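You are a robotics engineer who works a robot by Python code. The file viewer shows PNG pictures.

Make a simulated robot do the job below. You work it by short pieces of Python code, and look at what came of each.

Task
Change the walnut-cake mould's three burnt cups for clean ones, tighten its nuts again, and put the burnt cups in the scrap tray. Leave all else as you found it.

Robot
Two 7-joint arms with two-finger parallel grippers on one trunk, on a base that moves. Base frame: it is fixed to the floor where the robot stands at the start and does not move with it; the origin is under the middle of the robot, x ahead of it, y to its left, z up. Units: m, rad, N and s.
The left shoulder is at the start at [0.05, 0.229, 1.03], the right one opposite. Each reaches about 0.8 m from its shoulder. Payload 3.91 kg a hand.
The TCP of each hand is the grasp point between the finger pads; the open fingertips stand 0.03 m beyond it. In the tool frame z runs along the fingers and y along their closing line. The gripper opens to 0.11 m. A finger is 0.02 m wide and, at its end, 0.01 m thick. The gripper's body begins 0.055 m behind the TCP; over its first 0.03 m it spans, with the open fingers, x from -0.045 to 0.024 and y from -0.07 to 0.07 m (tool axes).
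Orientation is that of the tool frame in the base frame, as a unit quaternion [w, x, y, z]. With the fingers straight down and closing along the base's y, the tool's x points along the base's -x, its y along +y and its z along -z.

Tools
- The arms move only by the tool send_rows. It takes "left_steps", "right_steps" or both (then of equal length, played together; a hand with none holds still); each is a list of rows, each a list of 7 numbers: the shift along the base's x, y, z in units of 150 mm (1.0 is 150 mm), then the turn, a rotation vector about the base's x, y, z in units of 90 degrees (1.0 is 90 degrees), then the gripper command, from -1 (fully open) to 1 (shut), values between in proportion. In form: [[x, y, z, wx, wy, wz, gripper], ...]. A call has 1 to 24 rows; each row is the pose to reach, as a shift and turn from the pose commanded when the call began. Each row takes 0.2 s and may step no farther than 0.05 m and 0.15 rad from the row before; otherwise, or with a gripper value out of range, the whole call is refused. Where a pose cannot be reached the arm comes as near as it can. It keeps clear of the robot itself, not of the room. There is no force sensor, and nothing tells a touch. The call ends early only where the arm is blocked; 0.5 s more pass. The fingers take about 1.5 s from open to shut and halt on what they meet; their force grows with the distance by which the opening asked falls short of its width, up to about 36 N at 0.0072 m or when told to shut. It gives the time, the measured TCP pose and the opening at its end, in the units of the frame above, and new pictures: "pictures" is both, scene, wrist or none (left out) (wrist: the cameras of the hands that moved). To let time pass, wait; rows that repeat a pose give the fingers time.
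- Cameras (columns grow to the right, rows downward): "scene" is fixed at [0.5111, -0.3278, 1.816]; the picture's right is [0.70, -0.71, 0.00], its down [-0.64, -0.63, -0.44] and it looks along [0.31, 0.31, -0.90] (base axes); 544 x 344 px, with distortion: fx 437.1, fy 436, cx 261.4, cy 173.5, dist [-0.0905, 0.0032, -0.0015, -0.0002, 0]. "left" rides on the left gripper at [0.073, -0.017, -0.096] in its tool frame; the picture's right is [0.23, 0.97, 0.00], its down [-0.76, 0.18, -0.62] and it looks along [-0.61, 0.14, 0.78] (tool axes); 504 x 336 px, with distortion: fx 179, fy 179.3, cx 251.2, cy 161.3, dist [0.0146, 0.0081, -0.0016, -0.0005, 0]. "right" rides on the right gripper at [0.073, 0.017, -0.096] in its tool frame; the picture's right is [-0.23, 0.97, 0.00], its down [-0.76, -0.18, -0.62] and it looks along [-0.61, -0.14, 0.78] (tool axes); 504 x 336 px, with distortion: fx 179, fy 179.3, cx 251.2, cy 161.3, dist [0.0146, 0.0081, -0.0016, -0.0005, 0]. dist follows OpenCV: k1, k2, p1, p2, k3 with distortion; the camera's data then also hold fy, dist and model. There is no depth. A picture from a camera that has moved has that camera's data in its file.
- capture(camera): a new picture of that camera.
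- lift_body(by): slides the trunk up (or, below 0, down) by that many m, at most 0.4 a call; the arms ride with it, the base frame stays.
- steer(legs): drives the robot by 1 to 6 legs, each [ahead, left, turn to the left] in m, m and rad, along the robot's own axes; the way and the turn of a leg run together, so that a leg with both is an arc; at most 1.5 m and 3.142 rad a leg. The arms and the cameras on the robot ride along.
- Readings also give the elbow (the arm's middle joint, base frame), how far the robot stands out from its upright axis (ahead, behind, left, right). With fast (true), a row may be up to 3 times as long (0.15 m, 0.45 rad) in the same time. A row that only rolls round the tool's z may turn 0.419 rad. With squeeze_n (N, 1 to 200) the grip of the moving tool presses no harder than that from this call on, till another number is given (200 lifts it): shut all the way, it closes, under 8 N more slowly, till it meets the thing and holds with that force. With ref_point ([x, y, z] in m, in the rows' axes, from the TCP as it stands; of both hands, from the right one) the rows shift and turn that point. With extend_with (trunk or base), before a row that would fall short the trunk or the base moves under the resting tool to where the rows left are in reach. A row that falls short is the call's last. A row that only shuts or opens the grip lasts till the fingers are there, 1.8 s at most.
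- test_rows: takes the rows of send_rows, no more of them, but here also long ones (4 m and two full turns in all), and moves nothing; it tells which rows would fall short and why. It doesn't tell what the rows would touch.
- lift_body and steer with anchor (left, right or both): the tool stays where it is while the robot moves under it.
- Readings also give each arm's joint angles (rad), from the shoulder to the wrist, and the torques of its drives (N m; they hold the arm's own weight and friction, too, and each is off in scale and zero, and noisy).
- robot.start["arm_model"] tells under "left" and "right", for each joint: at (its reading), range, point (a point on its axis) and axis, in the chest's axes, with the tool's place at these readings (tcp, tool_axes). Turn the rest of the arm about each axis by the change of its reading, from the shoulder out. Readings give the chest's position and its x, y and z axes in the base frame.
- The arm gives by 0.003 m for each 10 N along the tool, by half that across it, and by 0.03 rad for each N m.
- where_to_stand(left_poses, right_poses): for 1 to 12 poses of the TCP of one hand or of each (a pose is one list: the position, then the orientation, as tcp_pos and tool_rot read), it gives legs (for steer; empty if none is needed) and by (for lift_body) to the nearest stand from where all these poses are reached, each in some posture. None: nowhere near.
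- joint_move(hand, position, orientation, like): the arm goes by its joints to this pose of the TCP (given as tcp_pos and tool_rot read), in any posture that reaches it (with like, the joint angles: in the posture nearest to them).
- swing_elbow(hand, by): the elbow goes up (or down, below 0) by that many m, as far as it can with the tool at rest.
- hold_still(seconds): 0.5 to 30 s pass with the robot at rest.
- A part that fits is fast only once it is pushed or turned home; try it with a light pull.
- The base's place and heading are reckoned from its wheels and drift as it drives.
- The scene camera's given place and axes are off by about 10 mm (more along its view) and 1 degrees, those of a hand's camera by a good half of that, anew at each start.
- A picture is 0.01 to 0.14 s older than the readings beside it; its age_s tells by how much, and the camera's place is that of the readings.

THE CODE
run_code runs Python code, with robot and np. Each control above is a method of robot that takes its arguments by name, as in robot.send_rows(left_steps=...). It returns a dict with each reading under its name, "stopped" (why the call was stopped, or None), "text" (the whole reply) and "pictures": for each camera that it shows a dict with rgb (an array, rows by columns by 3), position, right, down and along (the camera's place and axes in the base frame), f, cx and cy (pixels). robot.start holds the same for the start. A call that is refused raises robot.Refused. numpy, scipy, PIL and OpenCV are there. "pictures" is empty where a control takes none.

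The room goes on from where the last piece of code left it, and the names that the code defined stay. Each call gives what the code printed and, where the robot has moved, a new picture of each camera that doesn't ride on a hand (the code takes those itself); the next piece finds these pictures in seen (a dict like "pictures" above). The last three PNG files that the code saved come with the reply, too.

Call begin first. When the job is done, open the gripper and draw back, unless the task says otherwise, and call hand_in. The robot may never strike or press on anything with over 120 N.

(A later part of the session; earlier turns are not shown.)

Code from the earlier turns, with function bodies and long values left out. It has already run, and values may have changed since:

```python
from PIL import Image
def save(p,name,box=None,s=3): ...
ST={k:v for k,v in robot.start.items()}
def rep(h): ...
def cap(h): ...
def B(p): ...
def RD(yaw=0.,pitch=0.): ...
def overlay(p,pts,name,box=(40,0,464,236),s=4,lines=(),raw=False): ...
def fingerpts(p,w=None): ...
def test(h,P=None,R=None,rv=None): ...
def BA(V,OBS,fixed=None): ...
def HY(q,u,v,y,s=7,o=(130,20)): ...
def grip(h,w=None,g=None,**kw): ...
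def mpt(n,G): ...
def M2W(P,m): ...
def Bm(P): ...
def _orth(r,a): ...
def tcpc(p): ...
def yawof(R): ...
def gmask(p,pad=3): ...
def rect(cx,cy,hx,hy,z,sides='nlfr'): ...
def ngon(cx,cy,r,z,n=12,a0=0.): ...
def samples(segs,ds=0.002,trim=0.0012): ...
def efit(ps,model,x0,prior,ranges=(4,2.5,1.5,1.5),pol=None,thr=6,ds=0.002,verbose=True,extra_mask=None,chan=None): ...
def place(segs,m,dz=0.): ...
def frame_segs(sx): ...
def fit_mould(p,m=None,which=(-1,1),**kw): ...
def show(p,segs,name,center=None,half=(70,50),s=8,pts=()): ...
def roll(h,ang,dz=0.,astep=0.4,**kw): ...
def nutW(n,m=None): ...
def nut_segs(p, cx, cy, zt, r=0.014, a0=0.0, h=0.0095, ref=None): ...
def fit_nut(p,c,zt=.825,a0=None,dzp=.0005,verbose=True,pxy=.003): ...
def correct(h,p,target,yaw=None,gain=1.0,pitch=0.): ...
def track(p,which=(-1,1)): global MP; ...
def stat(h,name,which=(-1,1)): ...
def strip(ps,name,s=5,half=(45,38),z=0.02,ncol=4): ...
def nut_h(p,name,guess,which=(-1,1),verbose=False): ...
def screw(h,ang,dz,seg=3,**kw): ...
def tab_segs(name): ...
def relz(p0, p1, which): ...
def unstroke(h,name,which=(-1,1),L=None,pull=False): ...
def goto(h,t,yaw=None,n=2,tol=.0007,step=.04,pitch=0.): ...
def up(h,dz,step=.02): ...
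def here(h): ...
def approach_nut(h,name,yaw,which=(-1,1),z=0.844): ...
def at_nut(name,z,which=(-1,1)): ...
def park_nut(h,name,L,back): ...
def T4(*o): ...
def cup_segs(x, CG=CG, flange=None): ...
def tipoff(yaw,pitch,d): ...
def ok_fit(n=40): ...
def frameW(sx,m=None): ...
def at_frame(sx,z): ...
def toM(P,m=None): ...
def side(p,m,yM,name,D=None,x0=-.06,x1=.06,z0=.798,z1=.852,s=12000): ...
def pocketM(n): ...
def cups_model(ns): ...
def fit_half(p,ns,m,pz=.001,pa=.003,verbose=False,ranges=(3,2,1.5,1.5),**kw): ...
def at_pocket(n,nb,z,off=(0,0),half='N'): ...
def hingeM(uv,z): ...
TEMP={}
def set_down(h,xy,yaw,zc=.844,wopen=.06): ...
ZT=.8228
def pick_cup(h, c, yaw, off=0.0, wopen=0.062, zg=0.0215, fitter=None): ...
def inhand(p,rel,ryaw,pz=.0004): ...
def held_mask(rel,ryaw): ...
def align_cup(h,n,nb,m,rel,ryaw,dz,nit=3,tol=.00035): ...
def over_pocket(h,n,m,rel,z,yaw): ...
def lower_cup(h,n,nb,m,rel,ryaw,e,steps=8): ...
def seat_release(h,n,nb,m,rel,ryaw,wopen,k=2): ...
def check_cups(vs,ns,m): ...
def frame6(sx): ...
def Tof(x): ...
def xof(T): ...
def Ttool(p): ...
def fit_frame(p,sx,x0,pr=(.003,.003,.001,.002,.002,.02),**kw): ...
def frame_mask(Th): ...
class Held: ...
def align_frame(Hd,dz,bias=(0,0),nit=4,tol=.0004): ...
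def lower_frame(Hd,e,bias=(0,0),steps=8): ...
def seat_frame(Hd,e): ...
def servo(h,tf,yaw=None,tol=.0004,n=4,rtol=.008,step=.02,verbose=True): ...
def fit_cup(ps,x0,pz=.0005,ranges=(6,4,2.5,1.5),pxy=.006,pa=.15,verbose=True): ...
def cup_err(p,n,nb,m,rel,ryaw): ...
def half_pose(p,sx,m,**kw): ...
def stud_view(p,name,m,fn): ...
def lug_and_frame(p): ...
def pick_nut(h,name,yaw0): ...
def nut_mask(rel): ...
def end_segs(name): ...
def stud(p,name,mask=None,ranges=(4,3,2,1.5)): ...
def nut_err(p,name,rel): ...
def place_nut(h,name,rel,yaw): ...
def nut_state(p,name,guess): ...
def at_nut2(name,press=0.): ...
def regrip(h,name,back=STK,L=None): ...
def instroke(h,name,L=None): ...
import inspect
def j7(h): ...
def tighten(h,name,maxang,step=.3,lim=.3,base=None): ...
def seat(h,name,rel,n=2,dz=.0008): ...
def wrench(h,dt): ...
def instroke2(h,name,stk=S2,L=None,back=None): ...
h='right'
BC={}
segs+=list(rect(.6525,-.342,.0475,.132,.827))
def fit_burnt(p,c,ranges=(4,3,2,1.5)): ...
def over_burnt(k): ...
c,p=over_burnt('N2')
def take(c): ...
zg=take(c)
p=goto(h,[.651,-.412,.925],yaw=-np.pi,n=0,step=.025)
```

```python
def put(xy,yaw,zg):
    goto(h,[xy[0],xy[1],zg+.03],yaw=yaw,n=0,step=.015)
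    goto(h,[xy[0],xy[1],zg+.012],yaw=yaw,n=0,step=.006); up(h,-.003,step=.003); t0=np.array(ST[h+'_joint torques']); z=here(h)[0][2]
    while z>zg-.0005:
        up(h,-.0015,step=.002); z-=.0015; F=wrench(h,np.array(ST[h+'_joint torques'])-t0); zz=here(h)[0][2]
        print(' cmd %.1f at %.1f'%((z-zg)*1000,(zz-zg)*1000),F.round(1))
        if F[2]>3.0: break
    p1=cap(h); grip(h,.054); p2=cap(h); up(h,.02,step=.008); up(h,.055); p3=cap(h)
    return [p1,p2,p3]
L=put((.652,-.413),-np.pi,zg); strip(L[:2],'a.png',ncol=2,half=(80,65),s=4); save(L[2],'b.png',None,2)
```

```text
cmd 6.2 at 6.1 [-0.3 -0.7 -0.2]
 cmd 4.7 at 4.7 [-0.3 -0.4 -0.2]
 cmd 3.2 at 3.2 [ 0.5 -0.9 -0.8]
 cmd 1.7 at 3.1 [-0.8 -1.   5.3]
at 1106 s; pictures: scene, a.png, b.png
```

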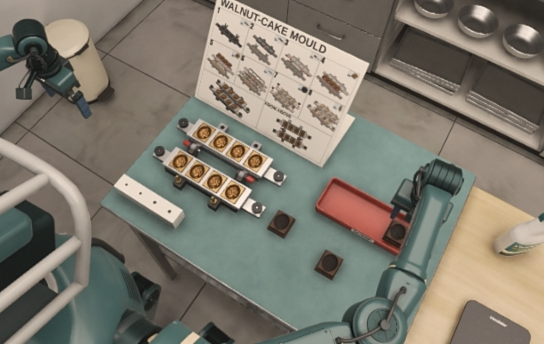

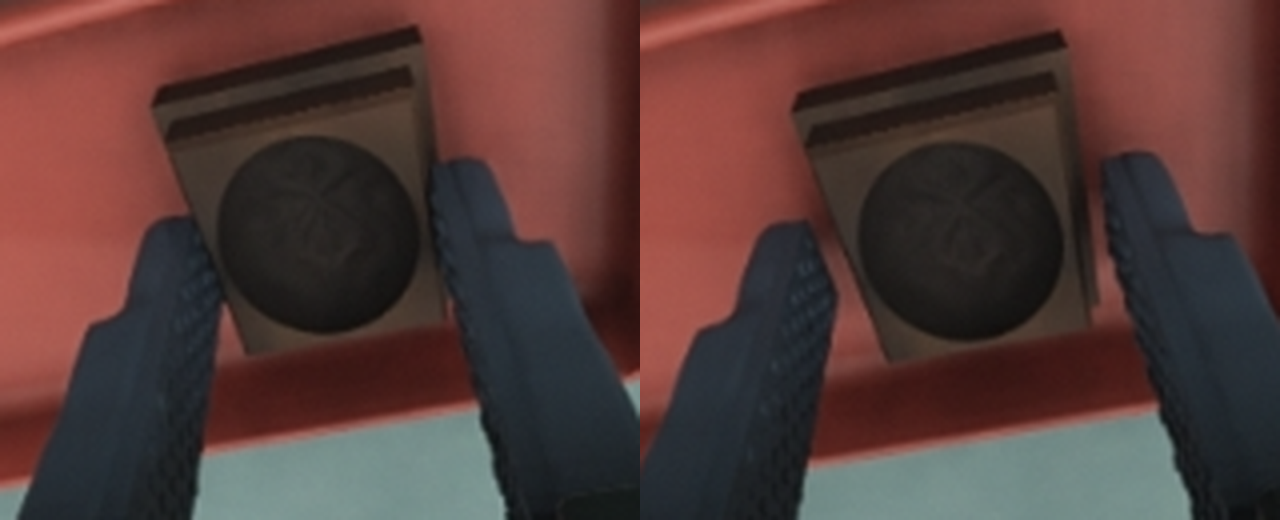

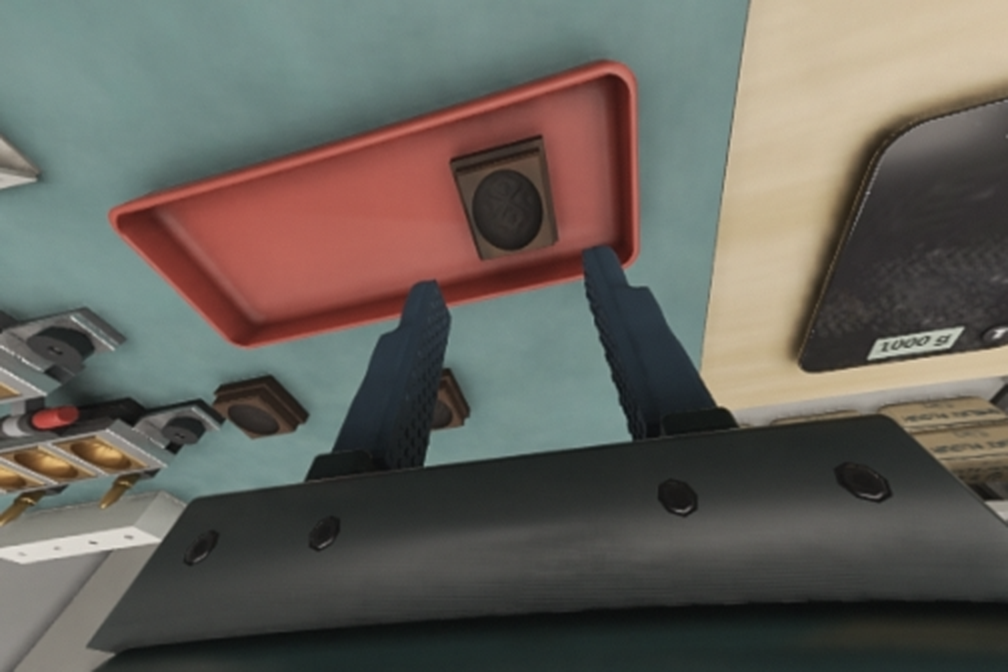

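```python
def over_burnt(k,y0=0.):
    c=np.array([TEMP[k][0][0],TEMP[k][0][1],.025,ZT])
    grip(h,.062)
    goto(h,[c[0],c[1],.925],yaw=y0+c[2],n=0,step=.03)
    p=goto(h,[c[0],c[1],.90],yaw=y0+c[2],n=0,step=.03); c=fit_burnt(p,c); print(c.round(4),np.round(efit.q,2)); ok_fit()
    assert np.linalg.norm(c[:2]-TEMP[k][0][:2])<.006
    p=goto(h,[c[0],c[1],.862],yaw=y0+c[2],n=1,step=.015); c2=fit_burnt(p,c); print(c2.round(4),np.round(efit.q,2),here(h))
    assert np.linalg.norm(c[:2]-c2[:2])<.003
    c2[2]+=y0
    return c2,p
c,p0=over_burnt('N4',-np.pi); zg=take(c); print(zg)
p=goto(h,[.652,-.342,.925],yaw=-np.pi,n=0,step=.025); rep(h)
L=put((.652,-.341),-np.pi,zg); strip([p0]+L[:2],'a.png',ncol=3,half=(80,65),s=3); save(L[2],'b.png',None,2)
```

```text
[ 0.4993 -0.3111  0.0211  0.8228] [121.     0.18   0.95]
[ 0.4989 -0.3099  0.0136  0.8228] [121.     0.33   0.84] (array([ 0.49921393, -0.31028392,  0.86324935]), np.float64(-3.1187157025201118))
right t 1113.4 p [ 0.8474 -0.2446  0.8436] err [-1.   1.6 -0.8] rerr [-0.003  0.004  0.002] w 0.0426 q [ 1.21  1.09 -1.43  1.81 -1.78  1.44  0.71] tq [10.01, 1.38, 5.71, 1.05, 0.19, 0.26, -0.05]
0.8436869510477715
right t 1117.4 p [ 1.0031 -0.244   0.9246] err [-0.6  0.5  0.1] rerr [0.002 0.005 0.004] w 0.0426 q [ 1.44  0.71 -1.38  1.02 -1.71  1.62  0.3 ] tq [15.09, 0.0, 5.52, 0.87, 0.05, 0.25, -0.02]
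 cmd 5.5 at 5.7 [-0.1 -0.3  0.1]
 cmd 4.0 at 3.3 [-0.1 -0.2  0.1]
 cmd 2.5 at 3.2 [-0.  -0.2 -0.1]
 cmd 1.0 at 3.1 [-0.8 -0.7  4.8]
at 1125 s; pictures: scene, a.png, b.png
```

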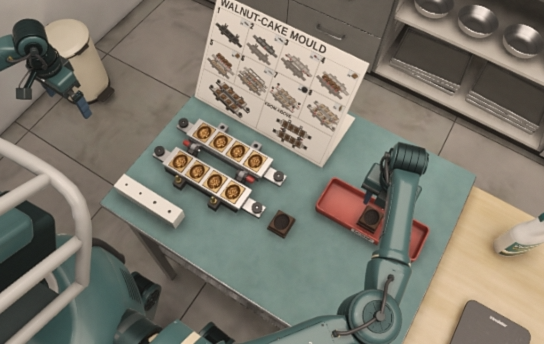

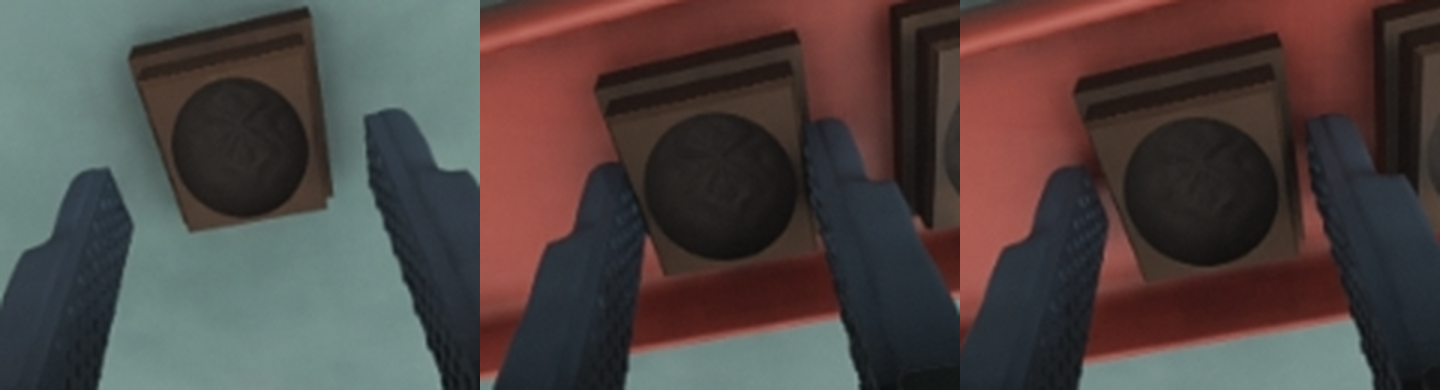

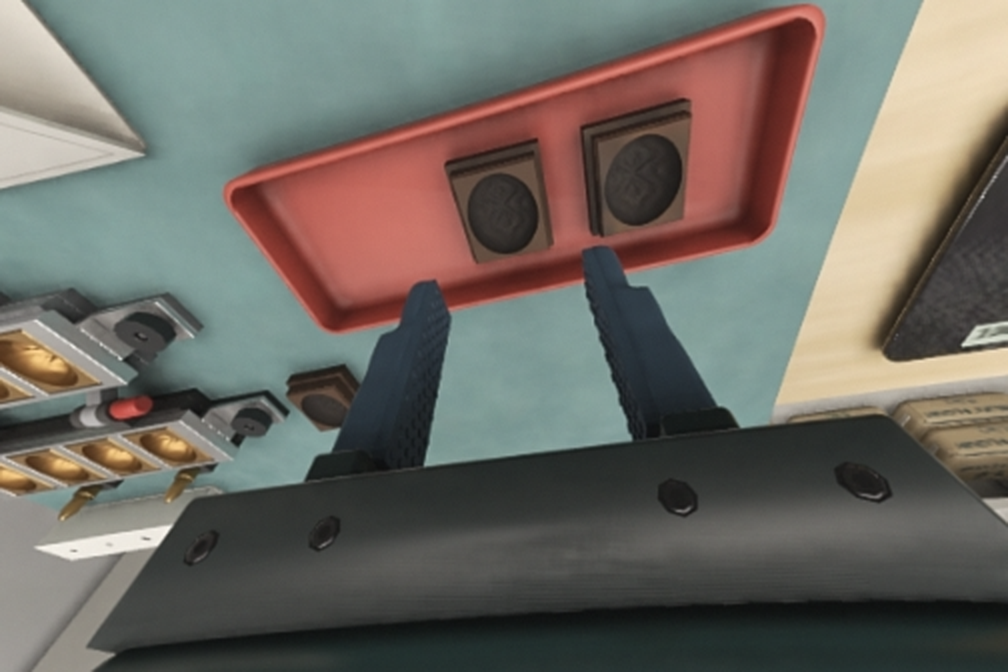

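```python
c,p0=over_burnt('F1',-np.pi); grip(h,.057); zg=take(c); print(zg)
goto(h,[.56,-.27,.925],yaw=-np.pi,n=0,step=.025)
p=goto(h,[.652,-.27,.925],yaw=-np.pi,n=0,step=.025); rep(h)
L=put((.652,-.269),-np.pi,zg); strip([p0]+L[:2],'a.png',ncol=3,half=(80,65),s=3); save(L[2],'b.png',None,2)
```

```text
[ 0.5231 -0.1624  0.0284  0.8228] [119.     0.16   0.89]
[ 0.5241 -0.1631  0.0206  0.8228] [112.     0.28   0.8 ] (array([ 0.52326031, -0.16207824,  0.86227895]), np.float64(-3.112749078283631))
right t 1132.7 p [ 0.8395 -0.0953  0.8455] err [-1.   0.7 -1.8] rerr [ 0.004  0.004 -0.002] w 0.0425 q [ 1.28  0.69 -1.48  1.72 -1.81  1.5   1.01] tq [12.37, -0.46, 5.3, 1.23, 0.18, 0.38, -0.08]
0.8445029018056395
right t 1137.7 p [ 0.9904 -0.1717  0.9242] err [ 0.5  1.4 -0.7] rerr [-0.004  0.003  0.002] w 0.0425 q [ 1.44  0.6  -1.38  1.07 -1.72  1.62  0.46] tq [15.45, -0.34, 5.2, 1.31, 0.09, 0.23, -0.07]
 cmd 7.4 at 8.5 [-0.3 -0.3 -0.2]
 cmd 5.9 at 6.7 [-0.4 -0.1  0.7]
 cmd 4.4 at 6.2 [ 0.4 -0.1 -0.8]
 cmd 2.9 at 4.5 [0.6 0.5 1.7]
 cmd 1.4 at 4.5 [-0.8  0.4  4.7]
at 1146 s; pictures: scene, a.png, b.png
```

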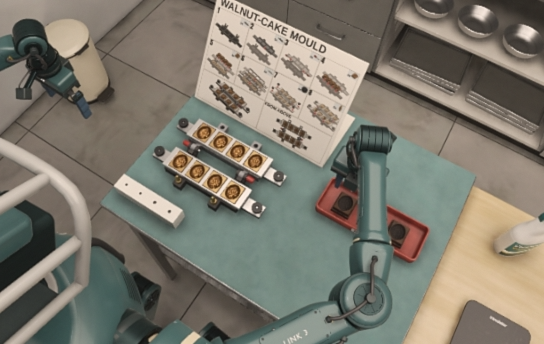

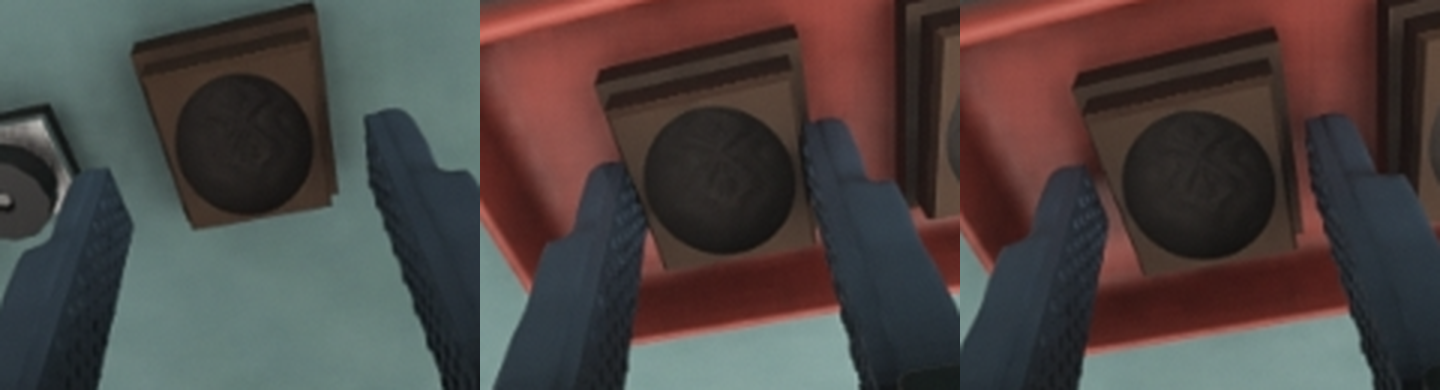

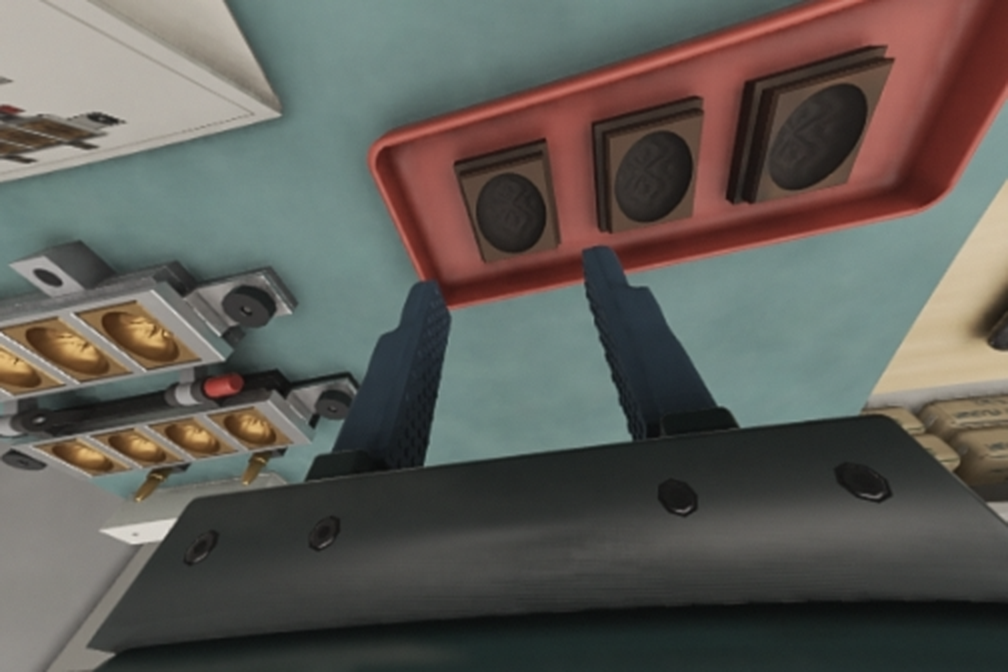

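```python
goto(h,[.52,-.27,.97],yaw=-np.pi,n=0)
roll(h,np.pi,astep=.38,quiet=True); grip(h,g=-1.0)
p=goto(h,[.585,.02,.97],yaw=0.,n=0); save(p,'a.png',(0,0,504,230),3)
goto(h,[.45,-.20,1.02],yaw=0.,n=0); goto(h,[.36,-.46,1.05],yaw=0.,n=0); rep(h)
r=robot.hold_still(seconds=2)
s=robot.capture(camera='scene')['pictures']['scene']; s0=robot.start['pictures']['scene']
Image.fromarray(np.vstack([s0['rgb'],s['rgb']])).resize((544*2,344*4),Image.LANCZOS).save('b.png')
print(r['left_width'],r['right_width'])
```

```text
right t 1156.5 p [ 0.7482 -0.4198  1.0512] err [ 2.2 -0.9 -0.8] rerr [ 0.003 -0.008 -0.   ] w 0.1099 q [ 1.46  1.71 -1.08  2.02 -1.39  1.9  -2.79] tq [2.52, -0.43, 4.92, -0.95, 0.13, 0.39, -0.01]
0.1098 0.1099
at 1158 s; pictures: scene, a.png, b.png
```

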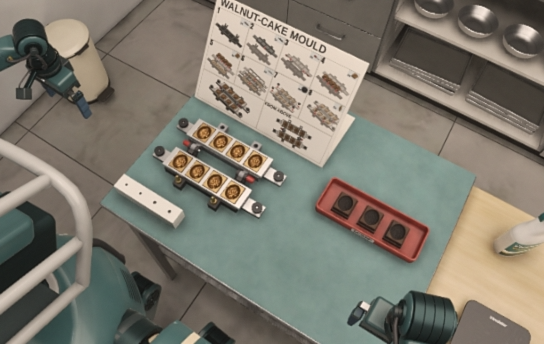

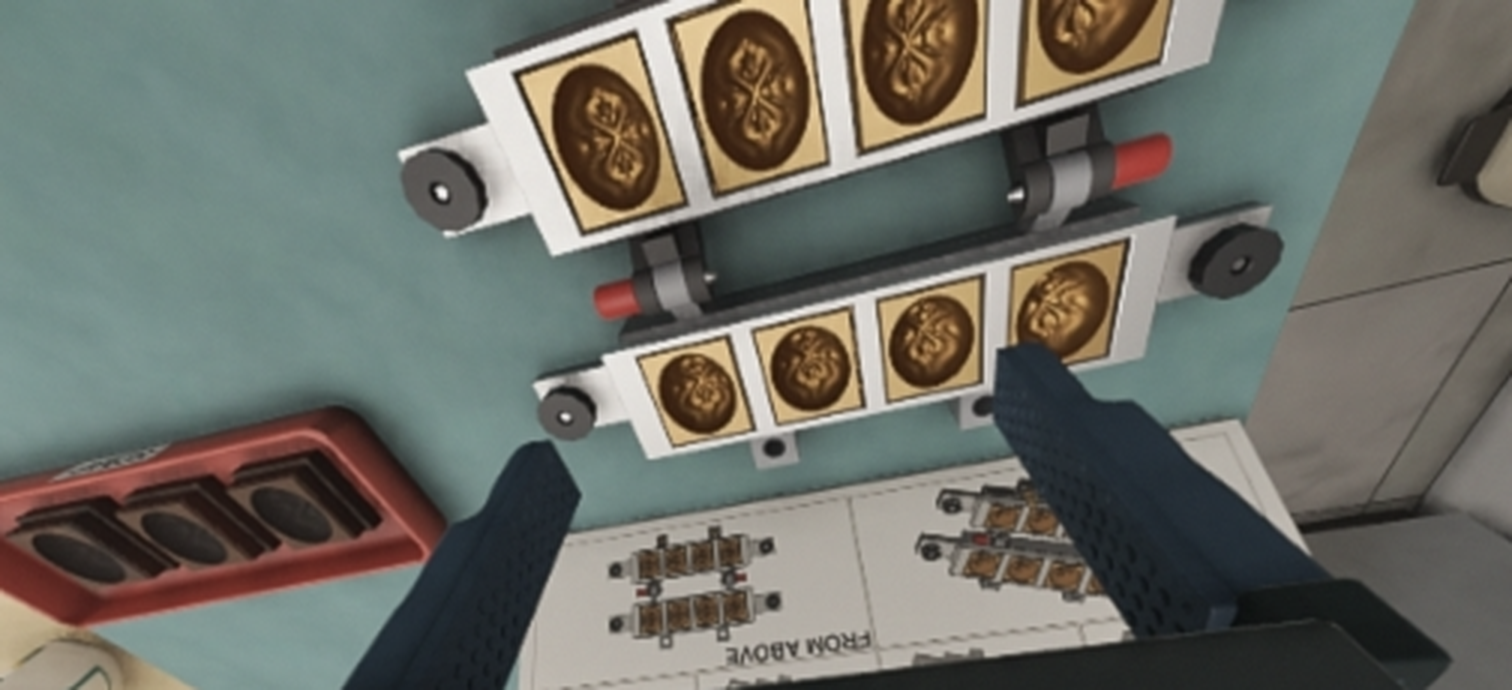

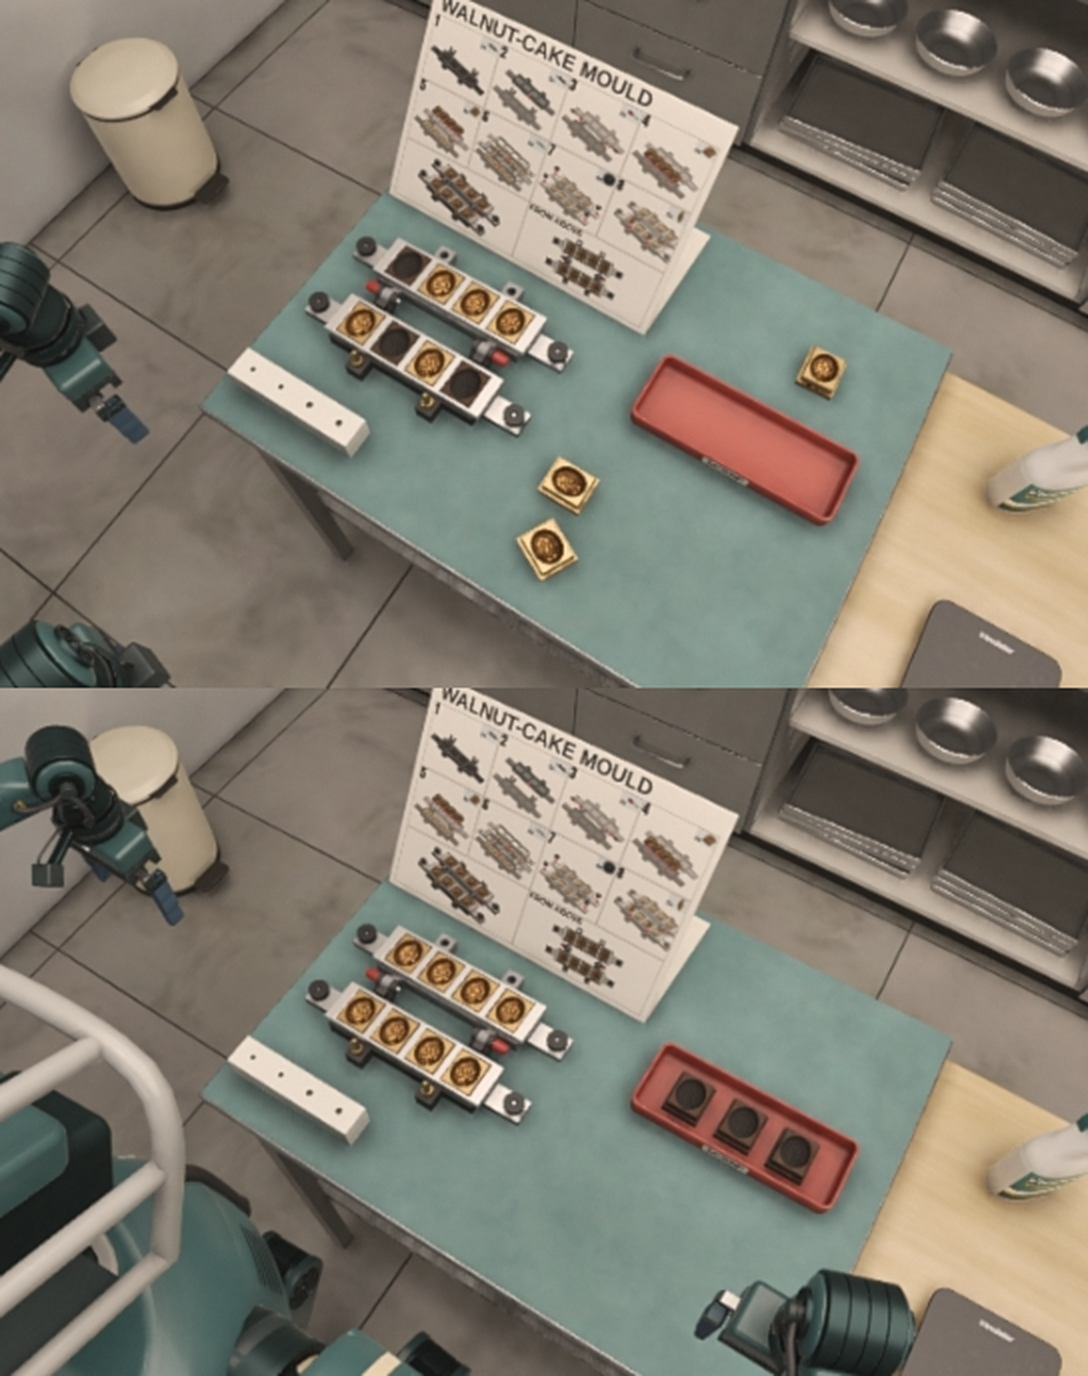

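Request:
hand_in()

```text
Handed in.
```

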